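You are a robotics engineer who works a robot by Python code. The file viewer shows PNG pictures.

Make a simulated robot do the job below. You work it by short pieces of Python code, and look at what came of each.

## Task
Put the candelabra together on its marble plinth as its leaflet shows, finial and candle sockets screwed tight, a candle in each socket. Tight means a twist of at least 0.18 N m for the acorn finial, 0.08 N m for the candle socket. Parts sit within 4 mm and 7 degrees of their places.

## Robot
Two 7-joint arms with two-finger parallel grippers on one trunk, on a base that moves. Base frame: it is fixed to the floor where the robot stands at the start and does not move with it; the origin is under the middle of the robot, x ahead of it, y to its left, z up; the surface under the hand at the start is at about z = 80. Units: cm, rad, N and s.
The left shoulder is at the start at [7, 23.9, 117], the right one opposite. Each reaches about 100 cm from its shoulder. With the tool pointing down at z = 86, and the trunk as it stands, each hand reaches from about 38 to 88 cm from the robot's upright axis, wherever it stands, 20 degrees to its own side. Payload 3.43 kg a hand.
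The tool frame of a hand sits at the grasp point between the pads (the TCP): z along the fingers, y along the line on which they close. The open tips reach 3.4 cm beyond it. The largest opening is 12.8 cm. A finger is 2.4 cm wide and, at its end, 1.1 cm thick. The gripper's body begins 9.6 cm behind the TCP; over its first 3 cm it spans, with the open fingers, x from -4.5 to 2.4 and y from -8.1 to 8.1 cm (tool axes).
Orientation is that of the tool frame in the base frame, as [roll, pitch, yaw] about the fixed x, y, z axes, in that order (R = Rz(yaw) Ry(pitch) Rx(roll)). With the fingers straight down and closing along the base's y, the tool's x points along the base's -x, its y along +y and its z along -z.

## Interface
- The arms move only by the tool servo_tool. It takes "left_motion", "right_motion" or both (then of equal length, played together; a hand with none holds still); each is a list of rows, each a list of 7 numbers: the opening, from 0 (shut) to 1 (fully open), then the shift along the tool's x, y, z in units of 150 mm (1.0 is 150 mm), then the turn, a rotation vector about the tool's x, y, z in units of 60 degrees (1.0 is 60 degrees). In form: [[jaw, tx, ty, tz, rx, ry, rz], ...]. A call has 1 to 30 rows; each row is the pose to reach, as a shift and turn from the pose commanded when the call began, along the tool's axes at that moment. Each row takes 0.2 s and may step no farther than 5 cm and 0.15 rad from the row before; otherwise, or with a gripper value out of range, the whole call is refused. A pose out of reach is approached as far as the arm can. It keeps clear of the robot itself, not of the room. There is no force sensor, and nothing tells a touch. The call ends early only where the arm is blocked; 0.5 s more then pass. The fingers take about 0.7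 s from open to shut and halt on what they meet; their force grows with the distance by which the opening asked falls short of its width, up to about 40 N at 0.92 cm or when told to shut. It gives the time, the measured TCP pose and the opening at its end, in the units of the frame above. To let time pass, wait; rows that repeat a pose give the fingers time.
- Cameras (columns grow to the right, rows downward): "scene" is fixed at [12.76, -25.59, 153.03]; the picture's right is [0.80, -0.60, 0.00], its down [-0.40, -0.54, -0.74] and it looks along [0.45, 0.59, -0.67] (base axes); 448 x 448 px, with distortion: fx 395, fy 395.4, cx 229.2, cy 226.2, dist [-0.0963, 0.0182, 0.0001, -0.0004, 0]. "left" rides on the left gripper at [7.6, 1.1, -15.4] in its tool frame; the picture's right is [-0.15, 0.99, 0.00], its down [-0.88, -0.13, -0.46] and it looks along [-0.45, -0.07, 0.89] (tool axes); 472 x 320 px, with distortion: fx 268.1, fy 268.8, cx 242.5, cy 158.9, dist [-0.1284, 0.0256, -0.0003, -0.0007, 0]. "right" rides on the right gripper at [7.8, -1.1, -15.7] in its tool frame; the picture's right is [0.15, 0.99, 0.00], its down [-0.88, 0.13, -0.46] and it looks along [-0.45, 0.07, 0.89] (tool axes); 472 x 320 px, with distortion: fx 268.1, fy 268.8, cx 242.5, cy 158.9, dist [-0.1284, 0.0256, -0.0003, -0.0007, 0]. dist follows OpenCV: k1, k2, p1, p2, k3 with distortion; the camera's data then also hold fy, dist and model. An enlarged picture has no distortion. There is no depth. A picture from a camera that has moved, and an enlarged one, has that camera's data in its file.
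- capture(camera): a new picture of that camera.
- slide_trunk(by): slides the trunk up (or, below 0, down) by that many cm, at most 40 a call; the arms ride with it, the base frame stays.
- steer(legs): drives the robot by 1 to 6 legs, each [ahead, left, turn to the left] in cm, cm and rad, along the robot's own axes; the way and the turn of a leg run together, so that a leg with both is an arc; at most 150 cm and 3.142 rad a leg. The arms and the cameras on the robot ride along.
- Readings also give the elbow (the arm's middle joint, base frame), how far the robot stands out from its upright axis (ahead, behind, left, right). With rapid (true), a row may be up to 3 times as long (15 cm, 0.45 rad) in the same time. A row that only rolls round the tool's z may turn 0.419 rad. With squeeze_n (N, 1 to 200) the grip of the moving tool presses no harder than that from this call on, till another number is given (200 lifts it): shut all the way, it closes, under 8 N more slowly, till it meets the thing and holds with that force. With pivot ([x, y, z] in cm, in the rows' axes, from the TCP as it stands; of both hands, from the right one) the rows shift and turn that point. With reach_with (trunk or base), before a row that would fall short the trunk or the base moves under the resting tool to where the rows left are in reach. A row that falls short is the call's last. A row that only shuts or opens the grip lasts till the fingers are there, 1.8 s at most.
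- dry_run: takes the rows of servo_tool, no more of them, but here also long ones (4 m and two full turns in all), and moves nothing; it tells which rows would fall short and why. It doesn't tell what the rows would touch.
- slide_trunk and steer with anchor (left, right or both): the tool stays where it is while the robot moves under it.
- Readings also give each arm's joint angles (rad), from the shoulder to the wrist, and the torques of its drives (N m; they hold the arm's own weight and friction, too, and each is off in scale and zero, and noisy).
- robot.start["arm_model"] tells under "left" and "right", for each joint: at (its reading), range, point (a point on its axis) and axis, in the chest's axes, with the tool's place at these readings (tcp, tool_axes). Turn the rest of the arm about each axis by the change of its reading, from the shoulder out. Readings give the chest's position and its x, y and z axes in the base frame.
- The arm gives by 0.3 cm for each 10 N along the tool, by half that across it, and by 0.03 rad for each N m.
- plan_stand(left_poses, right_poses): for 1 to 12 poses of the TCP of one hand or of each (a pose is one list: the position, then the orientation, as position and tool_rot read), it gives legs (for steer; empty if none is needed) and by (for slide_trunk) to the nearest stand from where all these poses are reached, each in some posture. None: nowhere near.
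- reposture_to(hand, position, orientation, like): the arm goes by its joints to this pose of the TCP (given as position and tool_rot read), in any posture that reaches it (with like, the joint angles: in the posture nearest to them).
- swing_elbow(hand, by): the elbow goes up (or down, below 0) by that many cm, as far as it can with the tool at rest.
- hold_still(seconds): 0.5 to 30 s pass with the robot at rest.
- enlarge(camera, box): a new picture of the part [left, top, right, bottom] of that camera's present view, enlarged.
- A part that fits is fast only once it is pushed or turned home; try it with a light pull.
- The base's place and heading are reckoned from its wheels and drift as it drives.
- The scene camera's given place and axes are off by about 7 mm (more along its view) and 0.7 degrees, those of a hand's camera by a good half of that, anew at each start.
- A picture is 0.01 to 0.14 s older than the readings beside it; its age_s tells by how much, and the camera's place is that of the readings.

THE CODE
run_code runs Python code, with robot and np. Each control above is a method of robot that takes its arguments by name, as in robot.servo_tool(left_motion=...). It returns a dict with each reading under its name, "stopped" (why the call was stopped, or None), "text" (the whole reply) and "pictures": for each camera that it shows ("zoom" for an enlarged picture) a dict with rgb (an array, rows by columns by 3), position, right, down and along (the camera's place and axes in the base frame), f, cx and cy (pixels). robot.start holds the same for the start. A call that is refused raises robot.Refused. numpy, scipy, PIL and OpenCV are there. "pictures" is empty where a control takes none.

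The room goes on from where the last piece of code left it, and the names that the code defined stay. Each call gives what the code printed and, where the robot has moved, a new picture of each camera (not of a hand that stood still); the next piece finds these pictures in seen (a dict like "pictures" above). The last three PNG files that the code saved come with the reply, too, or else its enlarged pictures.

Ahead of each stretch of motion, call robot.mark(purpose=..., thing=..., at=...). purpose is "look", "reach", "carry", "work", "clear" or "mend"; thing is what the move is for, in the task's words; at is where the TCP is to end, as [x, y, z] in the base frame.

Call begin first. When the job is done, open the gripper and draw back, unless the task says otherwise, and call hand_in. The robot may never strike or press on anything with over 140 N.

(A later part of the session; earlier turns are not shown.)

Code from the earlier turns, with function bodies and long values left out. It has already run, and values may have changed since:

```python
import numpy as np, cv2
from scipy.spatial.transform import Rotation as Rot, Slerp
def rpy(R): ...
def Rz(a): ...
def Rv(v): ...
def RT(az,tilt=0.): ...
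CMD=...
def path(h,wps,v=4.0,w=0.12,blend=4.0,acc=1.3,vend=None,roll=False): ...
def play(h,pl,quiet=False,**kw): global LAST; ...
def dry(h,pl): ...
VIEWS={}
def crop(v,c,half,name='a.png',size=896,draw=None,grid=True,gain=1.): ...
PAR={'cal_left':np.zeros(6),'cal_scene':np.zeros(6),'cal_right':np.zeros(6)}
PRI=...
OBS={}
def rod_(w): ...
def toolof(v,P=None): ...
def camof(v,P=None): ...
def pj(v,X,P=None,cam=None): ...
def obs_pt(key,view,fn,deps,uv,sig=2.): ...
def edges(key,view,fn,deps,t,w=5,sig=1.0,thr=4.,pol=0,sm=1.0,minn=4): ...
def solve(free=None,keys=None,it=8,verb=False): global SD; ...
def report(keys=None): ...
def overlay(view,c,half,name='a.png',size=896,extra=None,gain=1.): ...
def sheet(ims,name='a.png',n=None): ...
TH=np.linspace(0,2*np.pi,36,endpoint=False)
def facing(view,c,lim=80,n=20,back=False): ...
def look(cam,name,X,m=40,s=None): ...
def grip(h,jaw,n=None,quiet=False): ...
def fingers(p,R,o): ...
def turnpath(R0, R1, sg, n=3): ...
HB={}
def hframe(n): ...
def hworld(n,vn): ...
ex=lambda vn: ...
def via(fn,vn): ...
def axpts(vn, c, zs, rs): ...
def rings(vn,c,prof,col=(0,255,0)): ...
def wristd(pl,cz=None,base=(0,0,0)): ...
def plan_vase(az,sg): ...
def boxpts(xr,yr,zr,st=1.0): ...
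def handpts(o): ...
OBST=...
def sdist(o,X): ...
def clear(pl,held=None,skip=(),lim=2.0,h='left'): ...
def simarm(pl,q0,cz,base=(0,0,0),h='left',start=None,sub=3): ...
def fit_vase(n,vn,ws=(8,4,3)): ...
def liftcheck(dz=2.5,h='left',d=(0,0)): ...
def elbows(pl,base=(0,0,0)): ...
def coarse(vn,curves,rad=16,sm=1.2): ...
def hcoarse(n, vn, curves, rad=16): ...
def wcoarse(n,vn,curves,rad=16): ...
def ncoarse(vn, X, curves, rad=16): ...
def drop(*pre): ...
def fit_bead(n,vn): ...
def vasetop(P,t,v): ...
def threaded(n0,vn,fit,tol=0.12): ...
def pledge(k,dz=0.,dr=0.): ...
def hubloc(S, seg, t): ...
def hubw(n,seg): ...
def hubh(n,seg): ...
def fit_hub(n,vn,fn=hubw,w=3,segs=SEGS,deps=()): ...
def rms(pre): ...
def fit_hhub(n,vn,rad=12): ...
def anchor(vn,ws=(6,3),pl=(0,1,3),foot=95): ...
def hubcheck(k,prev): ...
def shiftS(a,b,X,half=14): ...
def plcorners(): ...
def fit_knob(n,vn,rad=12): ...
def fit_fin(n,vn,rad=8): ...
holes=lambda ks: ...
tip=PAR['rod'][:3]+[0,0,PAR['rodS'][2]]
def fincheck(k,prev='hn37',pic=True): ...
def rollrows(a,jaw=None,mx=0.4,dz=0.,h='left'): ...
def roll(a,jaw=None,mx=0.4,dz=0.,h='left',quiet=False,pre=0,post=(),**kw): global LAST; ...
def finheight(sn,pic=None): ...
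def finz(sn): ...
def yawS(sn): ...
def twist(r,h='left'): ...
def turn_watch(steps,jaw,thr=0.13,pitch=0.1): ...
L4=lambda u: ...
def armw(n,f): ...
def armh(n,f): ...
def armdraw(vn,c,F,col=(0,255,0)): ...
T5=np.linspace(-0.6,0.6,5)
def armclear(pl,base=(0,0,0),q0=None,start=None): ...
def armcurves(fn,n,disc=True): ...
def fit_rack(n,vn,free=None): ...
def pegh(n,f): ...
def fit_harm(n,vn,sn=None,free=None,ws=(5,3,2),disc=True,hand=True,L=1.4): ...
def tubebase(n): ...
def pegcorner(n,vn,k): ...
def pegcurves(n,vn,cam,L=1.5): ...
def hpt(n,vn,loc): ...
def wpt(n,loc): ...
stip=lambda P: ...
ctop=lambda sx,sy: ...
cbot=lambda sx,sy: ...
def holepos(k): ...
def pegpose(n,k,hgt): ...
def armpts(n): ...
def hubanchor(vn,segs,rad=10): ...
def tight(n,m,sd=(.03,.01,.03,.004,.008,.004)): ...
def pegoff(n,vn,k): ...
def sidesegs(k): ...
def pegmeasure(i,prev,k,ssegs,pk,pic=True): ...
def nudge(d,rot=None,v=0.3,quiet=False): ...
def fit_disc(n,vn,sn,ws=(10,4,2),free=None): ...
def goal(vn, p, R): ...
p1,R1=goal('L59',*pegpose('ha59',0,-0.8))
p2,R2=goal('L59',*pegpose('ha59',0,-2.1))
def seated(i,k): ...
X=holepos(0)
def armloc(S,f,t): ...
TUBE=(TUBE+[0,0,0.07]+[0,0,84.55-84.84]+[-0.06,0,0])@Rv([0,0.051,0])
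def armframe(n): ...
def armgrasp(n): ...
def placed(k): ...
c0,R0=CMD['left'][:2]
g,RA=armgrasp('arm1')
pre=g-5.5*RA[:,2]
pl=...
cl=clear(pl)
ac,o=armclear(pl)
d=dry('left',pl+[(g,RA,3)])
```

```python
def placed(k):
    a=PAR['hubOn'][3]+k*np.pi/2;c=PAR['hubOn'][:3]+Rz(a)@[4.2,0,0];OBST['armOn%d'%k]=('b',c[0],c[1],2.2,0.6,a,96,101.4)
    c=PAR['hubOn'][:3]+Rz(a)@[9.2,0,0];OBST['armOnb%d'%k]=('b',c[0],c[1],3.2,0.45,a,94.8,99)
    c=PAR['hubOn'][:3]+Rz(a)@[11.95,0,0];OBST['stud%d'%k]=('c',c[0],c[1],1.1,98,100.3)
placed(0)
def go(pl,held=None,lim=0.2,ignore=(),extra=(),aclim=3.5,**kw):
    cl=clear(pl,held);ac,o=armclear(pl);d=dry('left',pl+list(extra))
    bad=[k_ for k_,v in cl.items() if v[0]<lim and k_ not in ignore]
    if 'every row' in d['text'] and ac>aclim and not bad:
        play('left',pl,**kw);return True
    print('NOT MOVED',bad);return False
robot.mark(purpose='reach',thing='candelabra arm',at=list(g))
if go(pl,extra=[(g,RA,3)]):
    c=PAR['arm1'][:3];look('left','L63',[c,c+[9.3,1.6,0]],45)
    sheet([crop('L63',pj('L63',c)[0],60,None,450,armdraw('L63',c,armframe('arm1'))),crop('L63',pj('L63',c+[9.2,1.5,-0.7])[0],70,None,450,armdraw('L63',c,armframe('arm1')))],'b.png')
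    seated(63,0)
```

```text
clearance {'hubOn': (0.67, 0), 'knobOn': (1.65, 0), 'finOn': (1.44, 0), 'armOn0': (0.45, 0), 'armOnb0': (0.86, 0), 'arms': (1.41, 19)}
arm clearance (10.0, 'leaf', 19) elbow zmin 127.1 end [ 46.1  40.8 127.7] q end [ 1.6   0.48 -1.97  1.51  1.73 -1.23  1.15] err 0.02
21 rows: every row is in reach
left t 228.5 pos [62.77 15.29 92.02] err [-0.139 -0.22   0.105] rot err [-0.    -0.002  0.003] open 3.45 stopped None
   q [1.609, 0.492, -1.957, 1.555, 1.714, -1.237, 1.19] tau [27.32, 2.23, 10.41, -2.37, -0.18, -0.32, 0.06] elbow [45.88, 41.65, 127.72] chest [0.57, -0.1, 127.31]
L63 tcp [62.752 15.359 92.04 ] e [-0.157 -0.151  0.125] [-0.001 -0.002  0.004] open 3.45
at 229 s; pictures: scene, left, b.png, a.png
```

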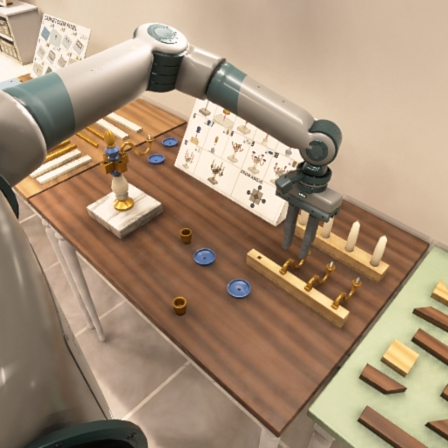

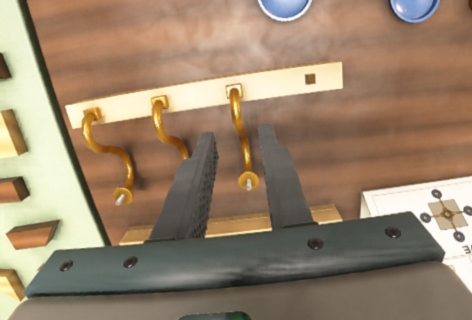

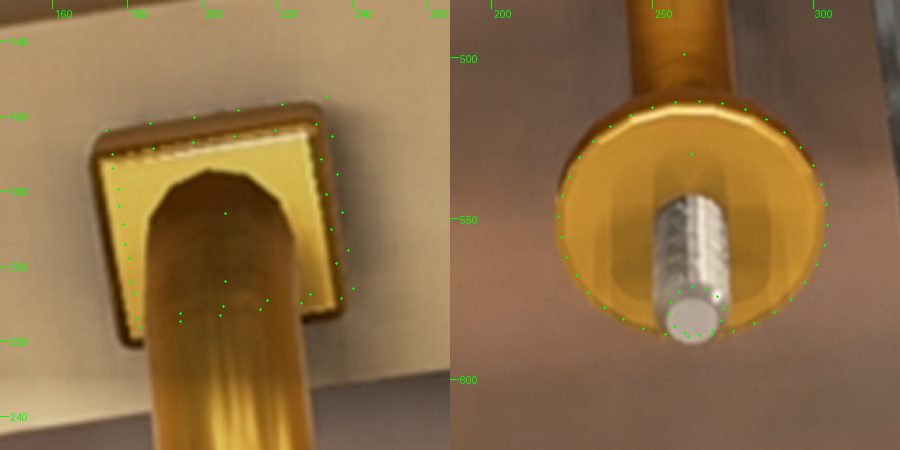

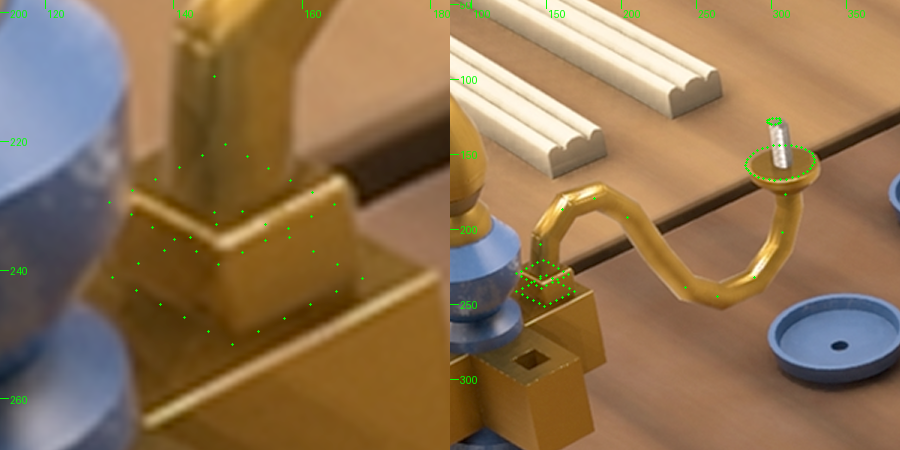

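```python
def armcurves(fn,n,disc=True):
    cv={'cb2':(fn(n,('cb',2)),np.linspace(-0.75,0.75,9)),'ct1':(fn(n,('ct',1)),np.linspace(-0.3,0.75,7)),'ct3':(fn(n,('ct',3)),np.linspace(-0.75,0.3,7)),'ct2':(fn(n,('ct',2)),np.linspace(-0.8,0.8,7))}
    if disc: cv['d']=(fn(n,('disc',)),np.radians(np.r_[np.linspace(25,110,10),np.linspace(-110,-25,10)]))
    return cv
def fit_rack(n,vn):
    cv=armcurves(armw,n);del cv['ct2'];d=ncoarse(vn,PAR[n][:3],list(cv.values()),10)
    for w_ in (4,2.5):
        for k,(fn,t) in cv.items():edges(n+'_'+k,vn,fn,[n,'armS'],t,w=w_,thr=2,minn=3)
        solve(['n_'+vn,n])
    print(d,PAR[n],PAR['n_'+vn],rms(n+'_'))
def pickarm(n,vn,i):
    fit_rack(n,vn);g,RA=armgrasp(n);p_,R_=goal(vn,g,RA)
    play('left',path('left',[(p_,R_,2.4)],v=1.5,acc=0.6),quiet=True);r=grip('left',0)
    robot.mark(purpose='carry',thing='candelabra arm',at=[40,60,102])
    c0=CMD['left'][0].copy();up=armframe(n)[:,2]
    play('left',path('left',[(c0+2.4*up,None,None,1.0),(c0+2.4*up+[0,0,3.4],None,None,1.5)],acc=0.4,blend=0.5))
    v2,s2,hn='L%d'%i,'S%d'%i,'ha%d'%i
    c=PAR[n][:3]+2.4*up+[0,0,3.4];look('left',v2,[c],40);look('scene',s2,[c,c+[9.3,1.6,0],c-[0,0,4]],15)
    F=Rz(PAR[n][3])@rod_([0,PAR[n][5],0]);PAR[hn]=np.r_[RA.T@(PAR[n][:3]-g),0,0,0];HB[hn]=RA.T@F;PRI[hn]=(PAR[hn].copy(),np.array([.12,.03,.1,.015,.02,.012]))
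    return hn,v2,s2
def armview(hn,vn,sn):
    c,F=hworld(hn,vn);pe=np.vstack([pegh(hn,('pv',k))(PAR,np.linspace(0,2,4),VIEWS[vn]) for k in (1,2,3)])
    cc=np.array([hpt(hn,vn,ctop(a,b))(PAR,None) for a in (-1,1) for b in (-1,1)])
    sheet([overlay(vn,c-[0,0,1],70,None,400,[(pj(vn,pe[::4]),(0,255,255)),(pj(vn,cc),(0,0,255))],gain=1.3),overlay(sn,c-[0,0,1.5],45,None,400,[(pj(sn,pe),(0,255,255))],gain=1.3),overlay(sn,c+F@[9.3,0,0],45,None,400,[(pj(sn,armh(hn,('disc',))(PAR,TH,VIEWS[vn])),(0,255,255))],gain=1.3)])
hn,vn,sn=pickarm('arm1','L63',64);armview(hn,vn,sn)
```

```text
[-3.  0.] [58.925 14.784 84.823  0.178 -0.002  0.047] [ 0.005  0.041 -0.038  0.    -0.    -0.   ] (92, np.float64(0.31))
left t 230.9 pos [62.42 15.44 86.57] err [-0.069 -0.068  0.198] rot err [0.005 0.001 0.003] open 0.82 stopped None
   q [1.51, 0.468, -1.977, 1.494, 1.655, -1.175, 1.176] tau [27.85, 2.02, 9.91, -2.21, -0.27, -0.2, 0.05] elbow [46.35, 40.48, 124.7] chest [0.46, -0.16, 128.03]
left t 233.0 pos [62.58 15.56 92.29] err [-0.02   0.028  0.121] rot err [0.005 0.002 0.004] open 0.82 stopped None
   q [1.585, 0.497, -1.934, 1.55, 1.698, -1.257, 1.19] tau [27.91, 1.53, 11.29, -3.06, -0.1, -0.42, -0.05] elbow [45.85, 41.71, 127.55] chest [0.48, -0.16, 128.03]
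L64 tcp [62.539 15.511 92.212] e [-0.061 -0.021  0.043] [0.004 0.003 0.004] open 0.82
at 233 s; pictures: scene, left, a.png
```

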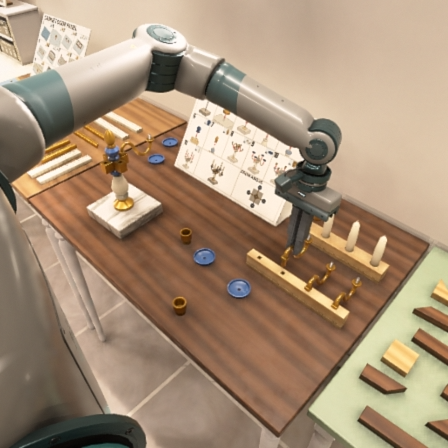

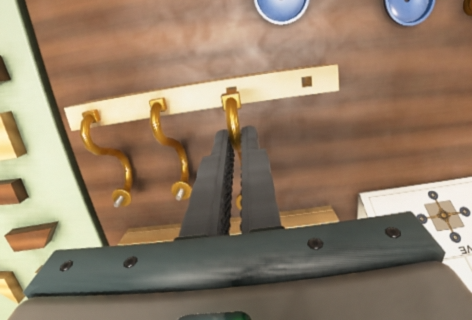

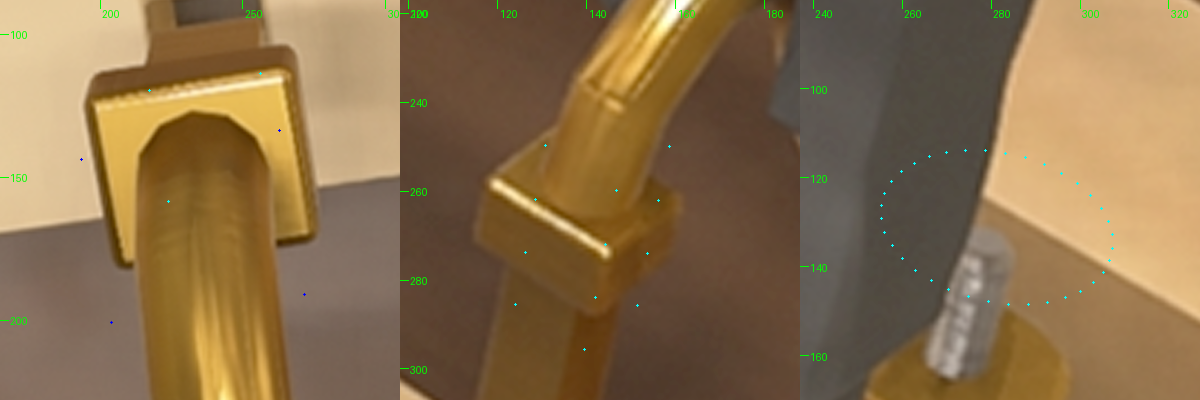

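```python
look('scene','S64r',[[56,0,84],[72,0,84],[55,24,84],[68,25,87],[60,15,95]],10)
print([shiftS('S52a','S64r',np.array(X),16) for X in ([56.6,24.5,84],[61,-2.5,84],[61.4,1,84.6])])
c,F=hworld(hn,vn)
sheet([crop('L64',(236,135),60,None,500,gain=1.3),crop('S64',(135,285),45,None,500,gain=1.5)],'a.png')
crop('S64r',pj('S64r',[63,15,88])[0],170,'b.png',700,gain=1.3)
```

```text
[array([-0.15,  0.16], dtype=float32), array([0.04, 0.02], dtype=float32), array([-0.03, -0.  ], dtype=float32)]
at 233 s; pictures: a.png, b.png
```

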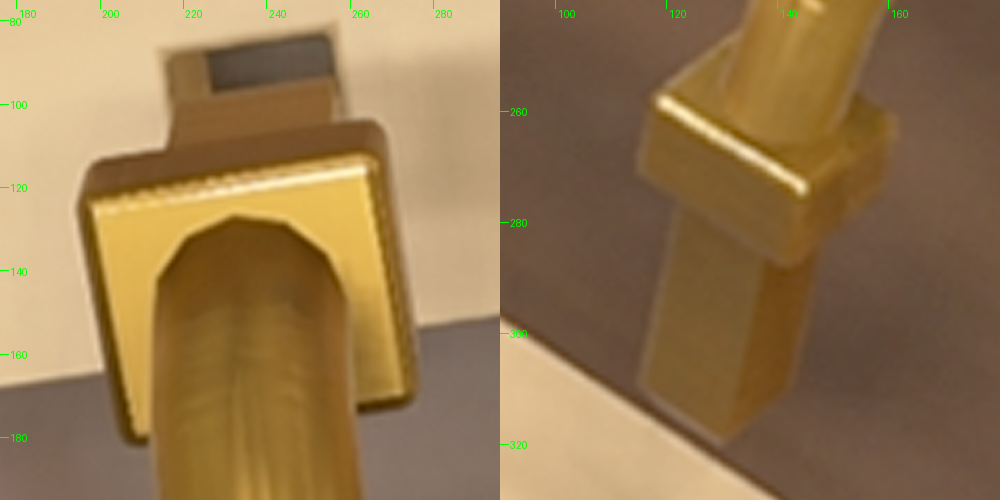

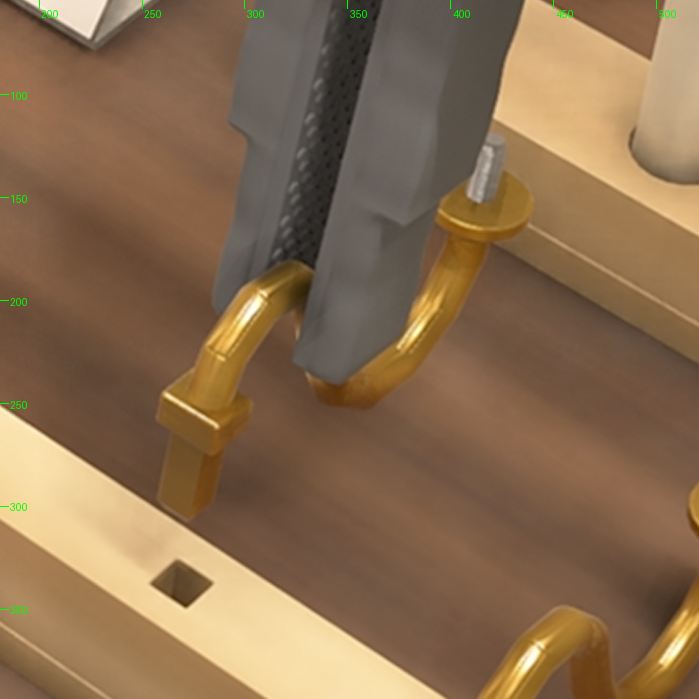

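```python
PRI[hn]=(PAR[hn].copy(),np.array([1,.05,2,.02,.2,.02]))
for vn_,k,uv in (('L64',2,(218,98.8)),('L64',1,(255.5,93.3)),('S64',1,(115.7,310)),('S64',2,(130.3,320)),('S64',3,(143,310))):
    obs_pt(hn+'_c%d'%k,vn_,pegcorner(hn,'L64',k),[hn,'pegS','n_L64'],uv,0.7)
ks_=700/340;o_=(pj('S64r',[63,15,88])[0]-170).astype(int)
for i,(vn_,loc,uv) in enumerate((('L64',ctop(-1,-1),(198.5,126.5)),('L64',ctop(-1,1),(264.5,117)),('L64',ctop(1,-1),(208,179)),('L64',ctop(1,1),(272,169.8)),('S64',stip,(279,135.5)))):
    obs_pt(hn+'_k%d'%i,vn_,hpt(hn,'L64',loc),[hn,'colS','armS','n_L64'],uv,0.8)
solve([hn,'n_L64'],it=20)
def refine_harm(n,vn,sn,pk=None,disc=True,hand=('pb2',),free=None):
    for w_ in (3,2):
        for k,(fn,t) in pegcurves(n,vn,sn,1.4).items():
            if pk is None or k in pk:edges(n+'_'+k,sn,fn,[n,'pegS','n_'+vn],t,w=w_,thr=1.5,minn=3)
        if 'pb2' in hand:edges(n+'_pb2',vn,pegh(n,('pb',2)),[n,'pegS'],np.linspace(-.7,.7,10),w=w_,thr=2)
        if disc:
            c,F=hworld(n,vn);d=F.T@(camof(sn)[0]-c-F@[9.3,0,0])
            edges(n+'_d',sn,via(armh(n,('disc',)),vn),[n,'armS','n_'+vn],np.arctan2(d[1],d[0])+np.pi+np.radians(np.r_[np.linspace(-100,-30,9),np.linspace(30,100,9)]),w=w_,thr=2)
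        solve(free or [n,'n_'+vn])
refine_harm(hn,'L64','S64');print(PAR[hn],PAR['n_L64']);report([k for k in OBS if k[0].startswith(hn)])
T_=np.vstack([np.linspace(a,b,6) for a,b in zip(TUBE[1:5],TUBE[2:6])])@hframe(hn).T+PAR[hn][:3];print(T_[abs(T_[:,0])<1.3][:,[0,2]].round(2).tolist())
print(Rot.from_matrix(hworld(hn,'L64')[1]).as_rotvec());armview(hn,'L64','S64')
```

```text
[ 3.277  0.003  3.228 -0.01   0.046 -0.007] [-0.077  0.049 -0.008  0.    -0.    -0.   ]
ha64_c2/L64 n2 0.13; ha64_c1/L64 n2 0.07; ha64_c1/S64 n2 0.81; ha64_c2/S64 n2 0.18; ha64_c3/S64 n2 1.12; ha64_k0/L64 n2 0.71; ha64_k1/L64 n2 0.82; ha64_k2/L64 n2 0.33; ha64_k3/L64 n2 0.53; ha64_k4/S64 n2 0.63; ha64_pb2/S64 n7 1.17; ha64_pb3/S64 n7 0.57; ha64_pv1/S64 n8 0.84; ha64_pv3/S64 n8 0.46; ha64_pb2/L64 n10 0.29; ha64_d/S64 n13 0.49
[[1.22, 1.63], [0.98, 1.66], [0.98, 1.66], [0.77, 1.88], [0.56, 2.1], [0.35, 2.32], [0.14, 2.54], [-0.07, 2.76], [-0.07, 2.76], [-0.4, 3.4], [-0.73, 4.05], [-1.07, 4.69]]
[-0.014  0.097  0.173]
at 233 s; pictures: a.png
```

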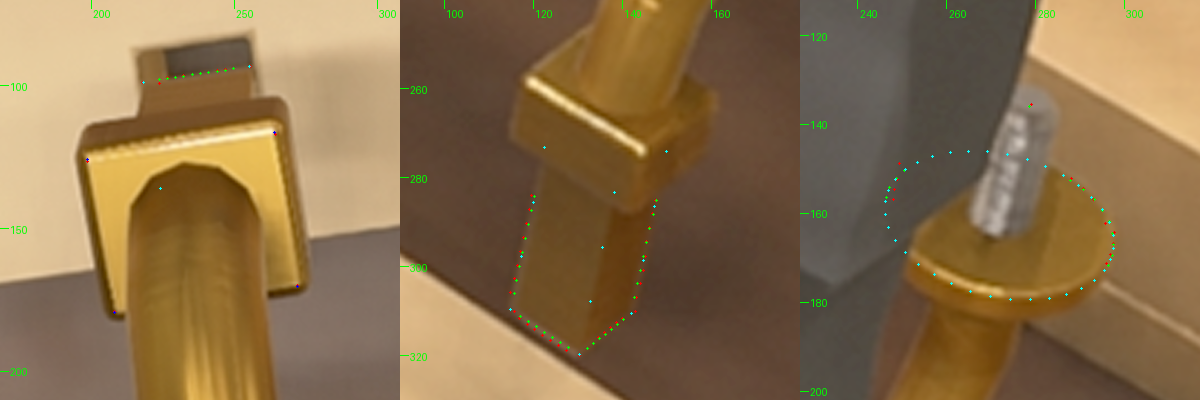

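```python
OBST['arms']=('b',66.2,5.2,6.2,4.8,0.17,80,87)
def carryarm(hn,k,mids,h0=0.6):
    hov,RP=pegpose(hn,k,h0);u=Rz(PAR['hubOn'][3]+k*np.pi/2)@[1,0,0]
    w=[(p_,R_,None) for p_,R_ in mids]+[(hov+1.6*u+[0,0,8.6],RP,None,3.5),(hov+0.7*u+[0,0,2.2],RP,None,2),(hov,RP,None,1.0)]
    return path('left',w,acc=0.9,w=0.14,blend=3)
hov,RP=pegpose(hn,1,0.6);Rs,ro=turnpath(CMD['left'][1],RP,-1,4);print(ro,hov)
pl=carryarm(hn,1,[((59,22,101),Rs[0]),((50,45,113),Rs[2])])
if go(pl,armpts(hn)):
    X=holepos(1);look('left','L65',[X,tip+[0,0,3.5],tip-[0,0,8],X+[0,0,3.5]],50);look('scene','S65',[X,X+[-2,9.3,4],tip+[0,0,3.5],X-[0,0,4]],14)
    hubanchor('L65',sidesegs(1));tight('ha65',hn,(.05,.01,.06,.004,.02,.004));c,F=hworld('ha65','L65');pegoff('ha65','L65',1)
    pe=np.vstack([pegh('ha65',('pv',k))(PAR,np.linspace(0,2,4),VIEWS['L65']) for k in (0,1,2,3)]);cc=np.array([hpt('ha65','L65',ctop(a,b))(PAR,None) for a in (-1,1) for b in (-1,1)])
    sheet([overlay('L65',X,170,None,600,[(pj('L65',pe[::4]),(0,255,255)),(pj('L65',cc),(0,0,255))],gain=1.2),crop('S65',pj('S65',X+[0,0,3])[0],110,None,600,[(pj('S65',pe),(0,255,255))]+armdraw('S65',c,F),gain=1.3)])
```

```text
-1.63115768922669 [ 39.082  65.285 105.161]
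clearance {'finOn': (0.69, 18), 'knobOn': (0.38, 25), 'hubOn': (0.59, 25), 'rod': (1.59, 25)}
arm clearance (10.2, 'leaf', 0) elbow zmin 125.8 end [  5.5  66.6 125.8] q end [ 2.12  1.69 -2.04  1.8   1.55 -1.67  1.93] err 0.02
26 rows: every row is in reach
left t 239.5 pos [ 39.03  65.24 105.19] err [-0.052 -0.045  0.029] rot err [ 0.001  0.002 -0.   ] open 0.82 stopped None
   q [2.073, 1.702, -1.979, 1.824, 1.548, -1.677, 1.943] tau [1.33, -10.55, 15.05, -1.69, -0.12, -0.11, 0.07] elbow [5.66, 66.94, 125.62] chest [0.37, 0.04, 127.96]
L65 tcp [ 38.963  65.308 105.117] e [-0.119  0.023 -0.044] [-0.001  0.001  0.001] open 0.82
peg off [-0.016 -0.073  0.524] rot [-0.001  0.001  0.002] n [ 0.1   -0.091 -0.035 -0.    -0.     0.001]
at 240 s; pictures: scene, left, a.png
```

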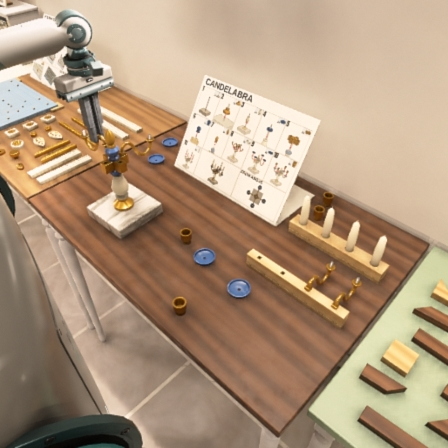

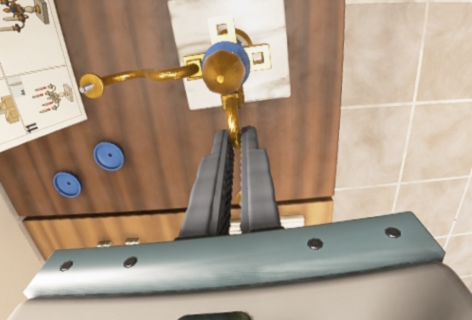

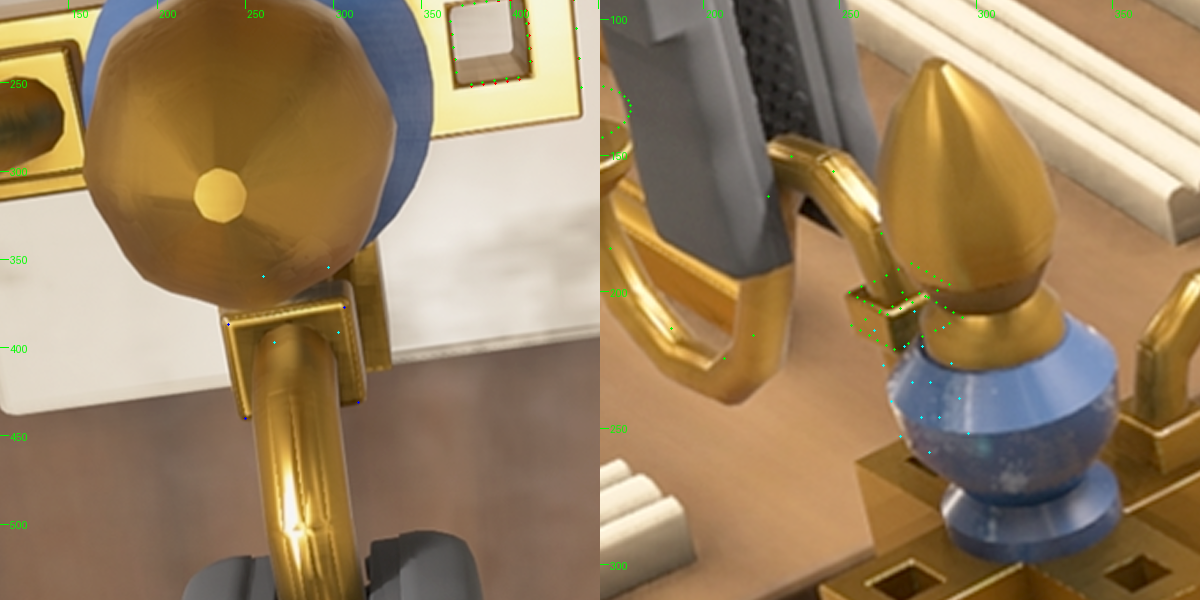

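```python
OCC={0}
def sidesegs(k):
    return [((k+j)%4,s) for j in (1,2,3) for s in ((0,1,2,3,'end') if (k+j)%4 not in OCC else ('end','s+','s-'))]
for k_ in [k_ for k_ in OBS if k_[1]=='L65']:del OBS[k_]
PAR['n_L65']=np.zeros(6);print(hubanchor('L65',sidesegs(1)),PAR['n_L65'])
def collaredges(n,vn,ws=(3,2),ks=(0,1,2,3)):
    for w_ in ws:
        for k in ks:
            t={0:np.r_[-0.95,-0.85,0.9,0.97],1:np.linspace(-0.75,0.75,9),2:np.linspace(-0.85,0.85,9),3:np.linspace(-0.75,0.75,9)}[k]
            edges(n+'_ct%d'%k,vn,armh(n,('ct',k)),[n],t,w=w_,thr=3,minn=2)
        solve([n])
X=holepos(1);look('scene','S65',[X,X+[-2,9.3,4],X+[-3,11,0],tip+[0,0,3.5],X-[0,0,4]],20)
fit_disc('ha65','L65','S65');pegoff('ha65','L65',1);c,F=hworld('ha65','L65')
cc=np.array([hpt('ha65','L65',ctop(a,b))(PAR,None) for a in (-1,1) for b in (-1,1)])
sheet([overlay('L65',PAR['hubOn'][:3],230,None,600,gain=1.2),overlay('S65',c+F@[6,0,-1],80,None,600,armdraw('S65',c,F),gain=1.3)])
sheet([crop('L65',pj('L65',c)[0],50,None,500,[(pj('L65',cc),(0,0,255))]),crop('S65',pj('S65',c)[0],30,None,500,[(pj('S65',cc),(0,0,255))])],'b.png')
```

```text
[5. 6.] [ 0.102 -0.092 -0.032 -0.    -0.     0.001]
pitch step 0.064 [ 3.335  0.008  3.024 -0.009  0.117 -0.001] (13, np.float64(0.55))
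peg off [ 0.038 -0.315  0.739] rot [-0.07  -0.015  0.007] n [ 0.102 -0.092 -0.032 -0.    -0.     0.001]
at 240 s; pictures: a.png, b.png
```

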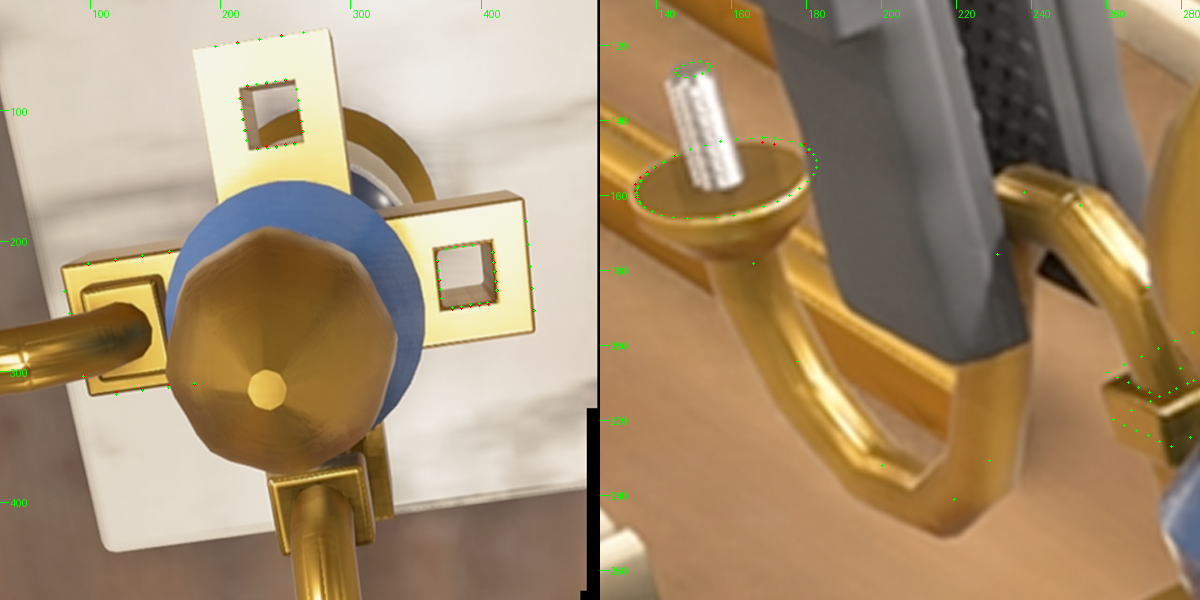

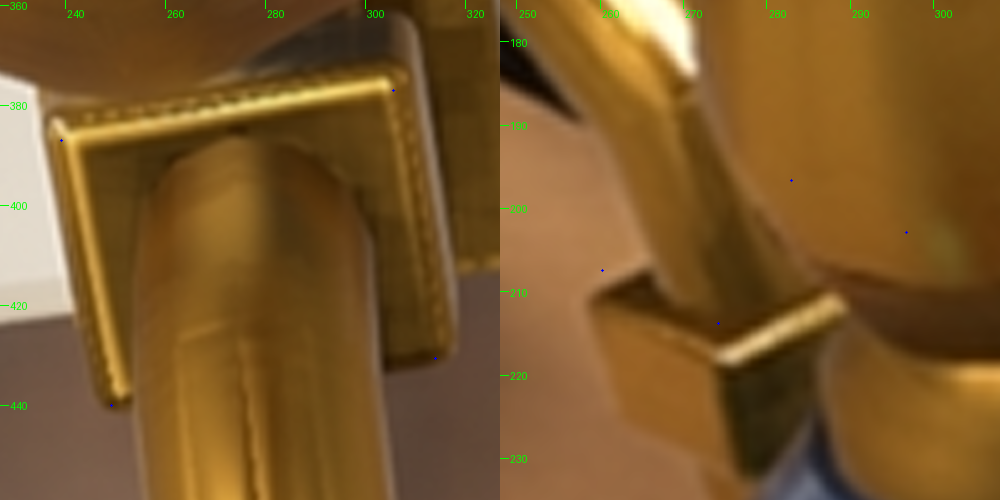

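```python
PRI['ha65']=(PAR['ha65'].copy(),np.array([.3,.015,.3,.006,.05,.006]))
cmid=lambda sx,sy:(lambda P:np.array([sx*(P['colS'][0]+0.04),sy*(P['colS'][1]+0.04),-0.03]))
for i,(vn_,loc,uv) in enumerate((('L65',ctop(-1,-1),(241,387.5)),('L65',ctop(-1,1),(304.5,377.8)),('L65',ctop(1,-1),(250.5,438.5)),('L65',ctop(1,1),(313,429.5)),('S65',cmid(-1,1),(274.8,217.8)),('S65',cmid(1,1),(259.5,211)),('S65',stip,(148.5,127.5)))):
    obs_pt('ha65_k%d'%i,vn_,hpt('ha65','L65',loc),['ha65','colS','armS','n_L65'],uv,0.7)
solve(['ha65','n_L65']);refine_harm('ha65','L65','S65',pk=(),hand=())
print(PAR['ha65']);report([k for k in OBS if k[0].startswith('ha65')]);off,dR=pegoff('ha65','L65',1);c,F=hworld('ha65','L65')
pe=np.vstack([pegh('ha65',('pv',k))(PAR,np.linspace(0,2,5),VIEWS['L65']) for k in (0,1,2,3)])
sheet([overlay('L65',c,50,None,500,[(pj('L65',pe),(0,255,255))],gain=1.3),overlay('S65',c-[0,0,0.6],35,None,500,[(pj('S65',pe),(0,255,255))])],'b.png')
```

```text
[ 3.29  -0.001  3.218 -0.007  0.106  0.005]
ha65_d/S65 n18 0.53; ha65_k0/L65 n2 1.20; ha65_k1/L65 n2 1.40; ha65_k2/L65 n2 1.16; ha65_k3/L65 n2 1.18; ha65_k4/S65 n2 0.37; ha65_k5/S65 n2 0.04; ha65_k6/S65 n2 0.38
peg off [ 0.02  -0.244  0.571] rot [-0.059 -0.01   0.014] n [ 0.098 -0.092 -0.003 -0.    -0.     0.001]
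at 240 s; pictures: b.png
```

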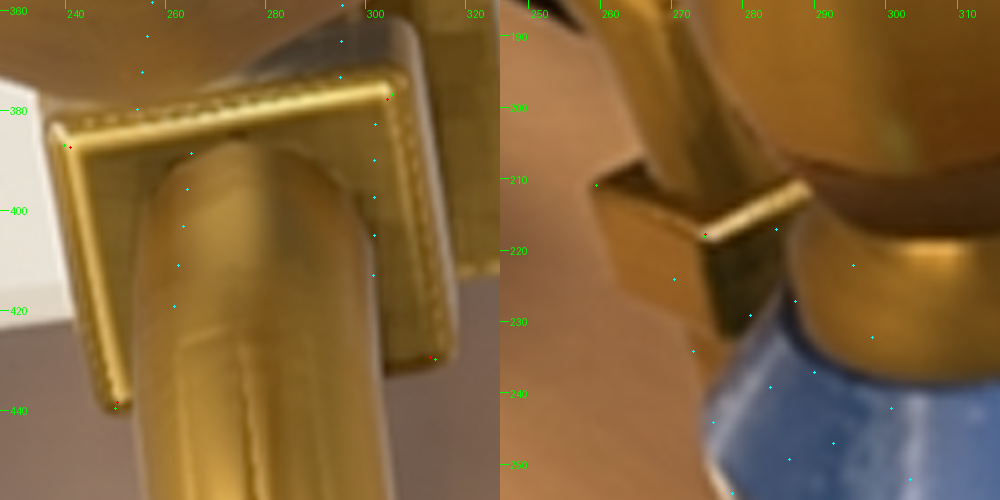

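```python
def imshift(va,ua,vb,half=40,mask=None):
    # shift of the picture patch at ua (pixel in va) as found in vb, both hand views
    A,B=VIEWS[va],VIEWS[vb];ub=np.array(ua)+[B['cx']-A['cx'],B['cy']-A['cy']]
    def g(v,u):
        im=cv2.getRectSubPix(v['rgb'],(2*half,2*half),tuple(map(float,u))).astype(np.float32).mean(2)
        im=cv2.GaussianBlur(im,(0,0),1.0);return cv2.GaussianBlur(np.hypot(*np.gradient(im)),(0,0),1.0).astype(np.float32)
    M=np.eye(2,3,dtype=np.float32)
    try: cc,M=cv2.findTransformECC(g(A,ua),g(B,ub),M,cv2.MOTION_TRANSLATION,(3,100,1e-6),mask,1)
    except Exception: return ub,0
    return ub+M[:,2],cc
def trackarm(i,prev,pv,k,pk=(),pic=True):
    vn,sn,n='L%d'%i,'S%d'%i,'ha%d'%i;X=holepos(k);u=Rz(PAR['hubOn'][3]+k*np.pi/2)@[1,0,0]
    look('left',vn,[X,tip+[0,0,3.5],tip-[0,0,8],X+[0,0,3.5]],50);look('scene',sn,[X+[0,0,3.5],X+10*u+[0,0,4],X+10*u,X-[0,0,2]],16)
    hubanchor(vn,sidesegs(k));tight(n,prev,(.06,.01,.06,.003,.03,.003))
    loc=lambda P:np.array([0.15,0,0]);ua=pj(pv,hpt(prev,pv,loc)(PAR,None))[0];ub,cc=imshift(pv,ua,vn,36);print('collar shift',ub-pj(vn,hpt(n,vn,loc)(PAR,None))[0],round(cc,2))
    if cc>0.6:obs_pt(n+'_t',vn,hpt(n,vn,loc),[n],ub,0.5)
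    for w_ in (6,3):
        c,F=hworld(n,vn);d=F.T@(camof(sn)[0]-c-F@[9.3,0,0])
        edges(n+'_d',sn,via(armh(n,('disc',)),vn),[n,'armS','n_'+vn],np.arctan2(d[1],d[0])+np.pi+np.radians(np.r_[np.linspace(-100,-30,9),np.linspace(30,100,9)]),w=w_,thr=2);solve([n])
    refine_harm(n,vn,sn,pk=pk,hand=());print(PAR[n],rms(n+'_'));off,dR=pegoff(n,vn,k)
    if pic:
        c,F=hworld(n,vn);pe=np.vstack([pegh(n,('pv',j))(PAR,np.linspace(0,2,4),VIEWS[vn]) for j in (0,1,2,3)]);hp=np.array([X+Rz(PAR['hubOn'][3])@[sx*0.422,sy*0.422,0] for sx in (-1,1) for sy in (-1,1)])
        cc_=np.array([hpt(n,vn,ctop(a,b))(PAR,None) for a in (-1,1) for b in (-1,1)])
        sheet([overlay(vn,c,60,None,400,[(pj(vn,cc_),(0,0,255))],gain=1.2),overlay(sn,X+[0,0,1.2],40,None,400,[(pj(sn,pe),(0,255,0)),(pj(sn,hp),(0,255,255)),(pj(sn,cc_),(0,0,255))],gain=1.3),overlay(sn,c+F@[9.3,0,0],40,None,400,gain=1.3)])
    return n,vn,off
def pegto(n,vn,k,hgt,out=0.,lean=0.):
    p,R=pegpose(n,k,hgt);H=Rz(PAR['hubOn'][3]+k*np.pi/2);pb=holepos(k)+[0,0,hgt];Q=Rv(H@[0,lean,0])
    return goal(vn,pb+Q@(p-pb)+H@[out,0,0],Q@R)
p1,R1=pegto('ha65','L65',1,0.25,0.03,0.0)
r=play('left',path('left',[(p1,R1,None,0.4)],acc=0.4,w=0.04))
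n,vn,off=trackarm(66,'ha65','L65',1)
```

```text
left t 240.5 pos [ 39.03  65.2  105.17] err [-0.132 -0.012  0.13 ] rot err [ 0.001 -0.001  0.001] open 0.82 stopped None
   q [2.164, 1.702, -2.075, 1.862, 1.485, -1.693, 1.967] tau [7.05, -12.05, 11.43, -1.74, -0.4, -0.23, 0.06] elbow [5.58, 66.81, 125.62] chest [0.24, 0.11, 128.29]
L66 tcp [ 39.047  65.21  105.119] e [-0.115 -0.003  0.078] [-0.    -0.001  0.001] open 0.82
collar shift [0.986 5.515] 0.6
[ 3.31  -0.002  3.223 -0.007  0.11   0.004] (18, np.float64(0.46))
peg off [-0.029 -0.033  0.265] rot [-0.004 -0.003 -0.002] n [ 0.054 -0.1   -0.104 -0.    -0.    -0.   ]
at 240 s; pictures: scene, left, a.png
```

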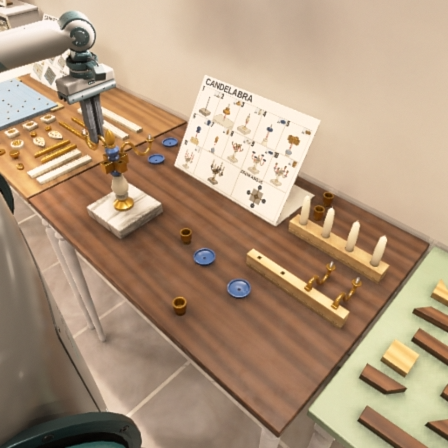

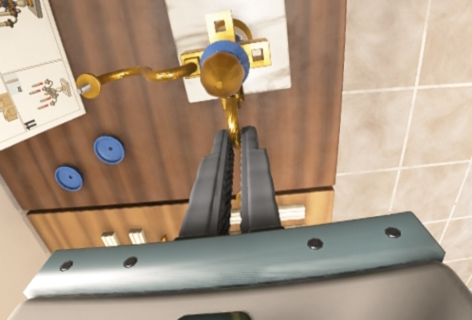

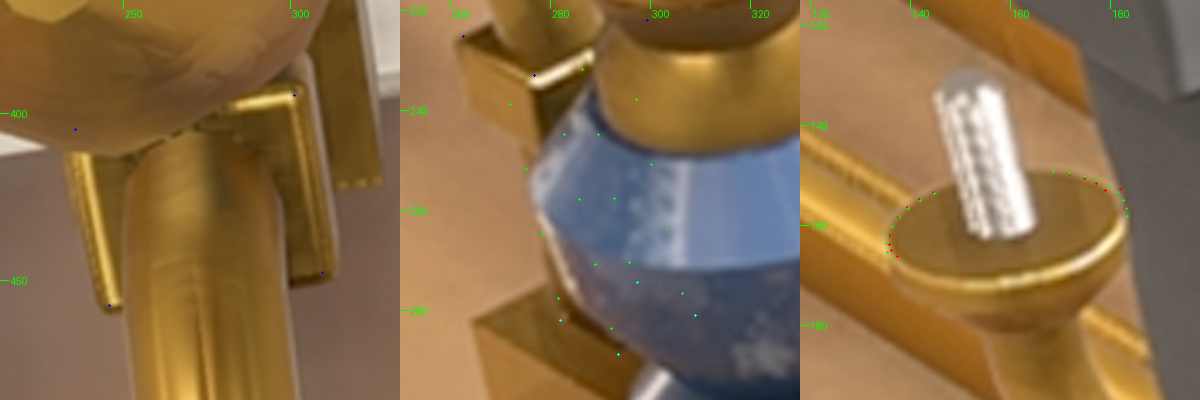

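```python
def enter(off,k,depth=0.4,out=0.02):
    u=Rz(PAR['hubOn'][3]+k*np.pi/2)@[1,0,0];c0=CMD['left'][0].copy();dxy=np.r_[-off[:2],0]+out*u
    return play('left',path('left',[(c0+dxy+[0,0,-0.08],None,None,0.2),(c0+dxy+[0,0,-off[2]-depth],None,None,0.25)],acc=0.3,blend=0.02))
def trackarm2(i,prev,pv,k,pk=()):
    global imshift
    old=imshift;imshift=lambda *a,**k_:(np.zeros(2),0)
    try: return trackarm(i,prev,pv,k,pk)
    finally: imshift=old
r=enter(off,1)
n,vn,off=trackarm2(67,'ha66','L66',1)
```

```text
left t 241.7 pos [ 39.19  65.17 104.2 ] err [ 0.004 -0.095 -0.175] rot err [-0.002 -0.001 -0.001] open 0.82 stopped None
   q [2.152, 1.7, -2.084, 1.861, 1.482, -1.67, 1.965] tau [7.32, -11.57, 11.84, -1.88, -0.7, -0.59, -0.03] elbow [5.58, 66.81, 125.62] chest [0.24, 0.11, 128.29]
L67 tcp [ 39.148  65.223 104.244] e [-0.038 -0.042 -0.131] [-0.003 -0.002  0.   ] open 0.82
collar shift [-274.549 -430.379] 0
[ 3.289 -0.001  3.224 -0.006  0.103  0.006] (18, np.float64(0.62))
peg off [ 0.033 -0.005 -0.549] rot [ 0.001 -0.002 -0.001] n [ 0.023 -0.109 -0.053 -0.    -0.     0.001]
at 242 s; pictures: scene, left, a.png
```

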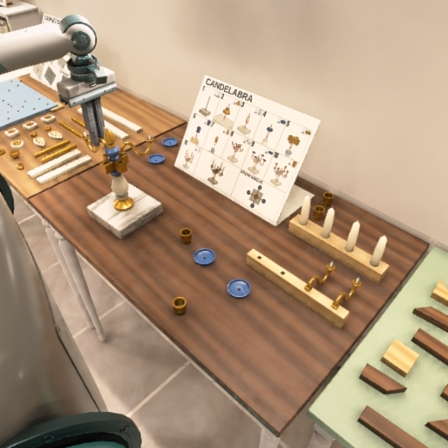

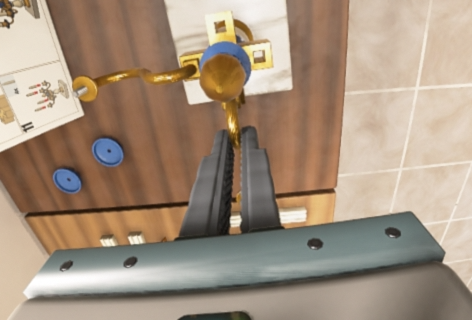

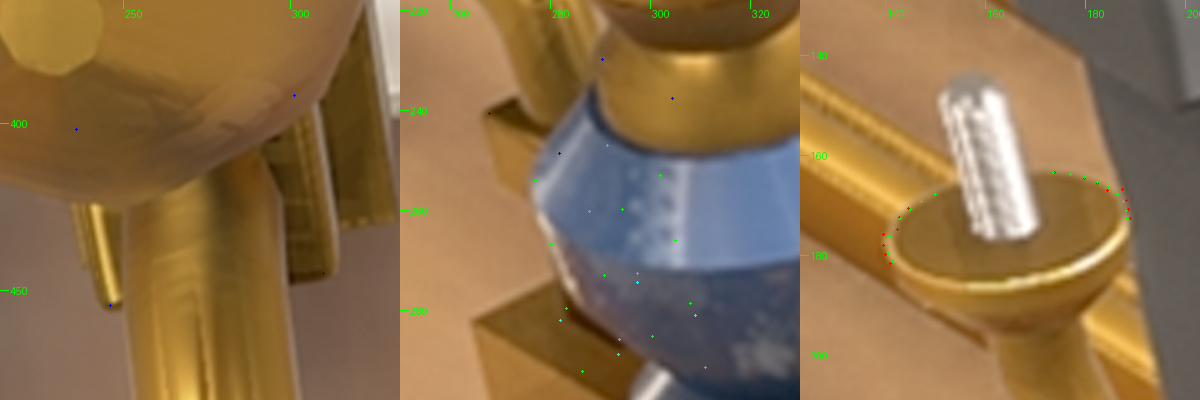

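```python
def seatarm(off):
    c0=CMD['left'][0].copy()
    return play('left',path('left',[(c0+[-0.5*off[0],-0.5*off[1],-(2.12+off[2])-0.22],None,None,0.45)],acc=0.3))
def armgrasp(n):
    F=Rz(PAR[n][3])@rod_([0,PAR[n][5],0]);R=F@RT(0,-7);return PAR[n][:3]+F@[2.25,0,1.3]-R@[0,0,1.9],R
r=seatarm(off)
seated(68,1)
c0,R0=CMD['left'][:2]
robot.mark(purpose='clear',thing='candelabra arm',at=list(c0+[0,1,9]))
r=play('left',[(c0+[0,0,0.1],R0,0.9),(c0+[0,0,0.1],R0,2.4)],quiet=True)
placed(1);OCC.add(1)
g,RA=armgrasp('arm2');pre=g-5*RA[:,2];print(fingers(g,RA,2.4)[:,2].min())
Rs,ro=turnpath(R0,RA,1,4);print(ro)
pl=path('left',[(c0+[-0.2,0.8,5],R0,2.6,2),(c0+[3,-1,10],Rs[0],3,3),((52,40,112),Rs[2],3),((61,17,101),RA,3.4),(pre+[0,0.3,1.5],RA,3.4,3),(pre,RA,3.4,2)],acc=1.1,w=0.14)
robot.mark(purpose='reach',thing='candelabra arm',at=list(g))
if go(pl,extra=[(g,RA,3)]):
    c=PAR['arm2'][:3];look('left','L69',[c,c+[9.3,1.6,0]],45)
    sheet([crop('L69',pj('L69',c)[0],60,None,450,armdraw('L69',c,armframe('arm2'))),crop('L69',pj('L69',c+[9.2,1.5,-0.7])[0],70,None,450,armdraw('L69',c,armframe('arm2')))],'b.png')
    seated(69,1)
```

```text
left t 243.2 pos [ 39.28  65.27 102.83] err [0.11  0.002 0.246] rot err [-0.006 -0.006 -0.001] open 0.82 stopped None
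   q [2.126, 1.702, -2.101, 1.855, 1.475, -1.625, 1.962] tau [5.25, -10.92, 8.72, -1.82, -0.27, -0.23, 0.0] elbow [5.6, 66.62, 125.27] chest [0.31, 0.1, 128.24]
84.3299171747779
1.6214264405687682
clearance {'hubOn': (1.64, 0), 'armOn1': (0.53, 0), 'armOnb1': (0.89, 0)}
arm clearance (13.1, 'finOn', 0) elbow zmin 126.0 end [ 48.2  34.4 127.9] q end [ 1.58  0.32 -1.95  1.37  1.83 -1.27  1.14] err 0.02
27 rows: every row is in reach
left t 250.2 pos [63.5   8.75 92.83] err [-0.052  0.227  0.026] rot err [ 0.001 -0.001 -0.003] open 3.38 stopped None
   q [1.604, 0.337, -1.955, 1.41, 1.829, -1.269, 1.171] tau [28.6, 1.47, 9.91, -3.05, -0.05, -0.33, -0.03] elbow [48.25, 35.45, 127.97] chest [0.5, -0.17, 127.88]
L69 tcp [63.478  8.721 92.834] e [-0.074  0.198  0.03 ] [-0.     0.002 -0.001] open 3.38
at 250 s; pictures: scene, left, b.png, a.png
```

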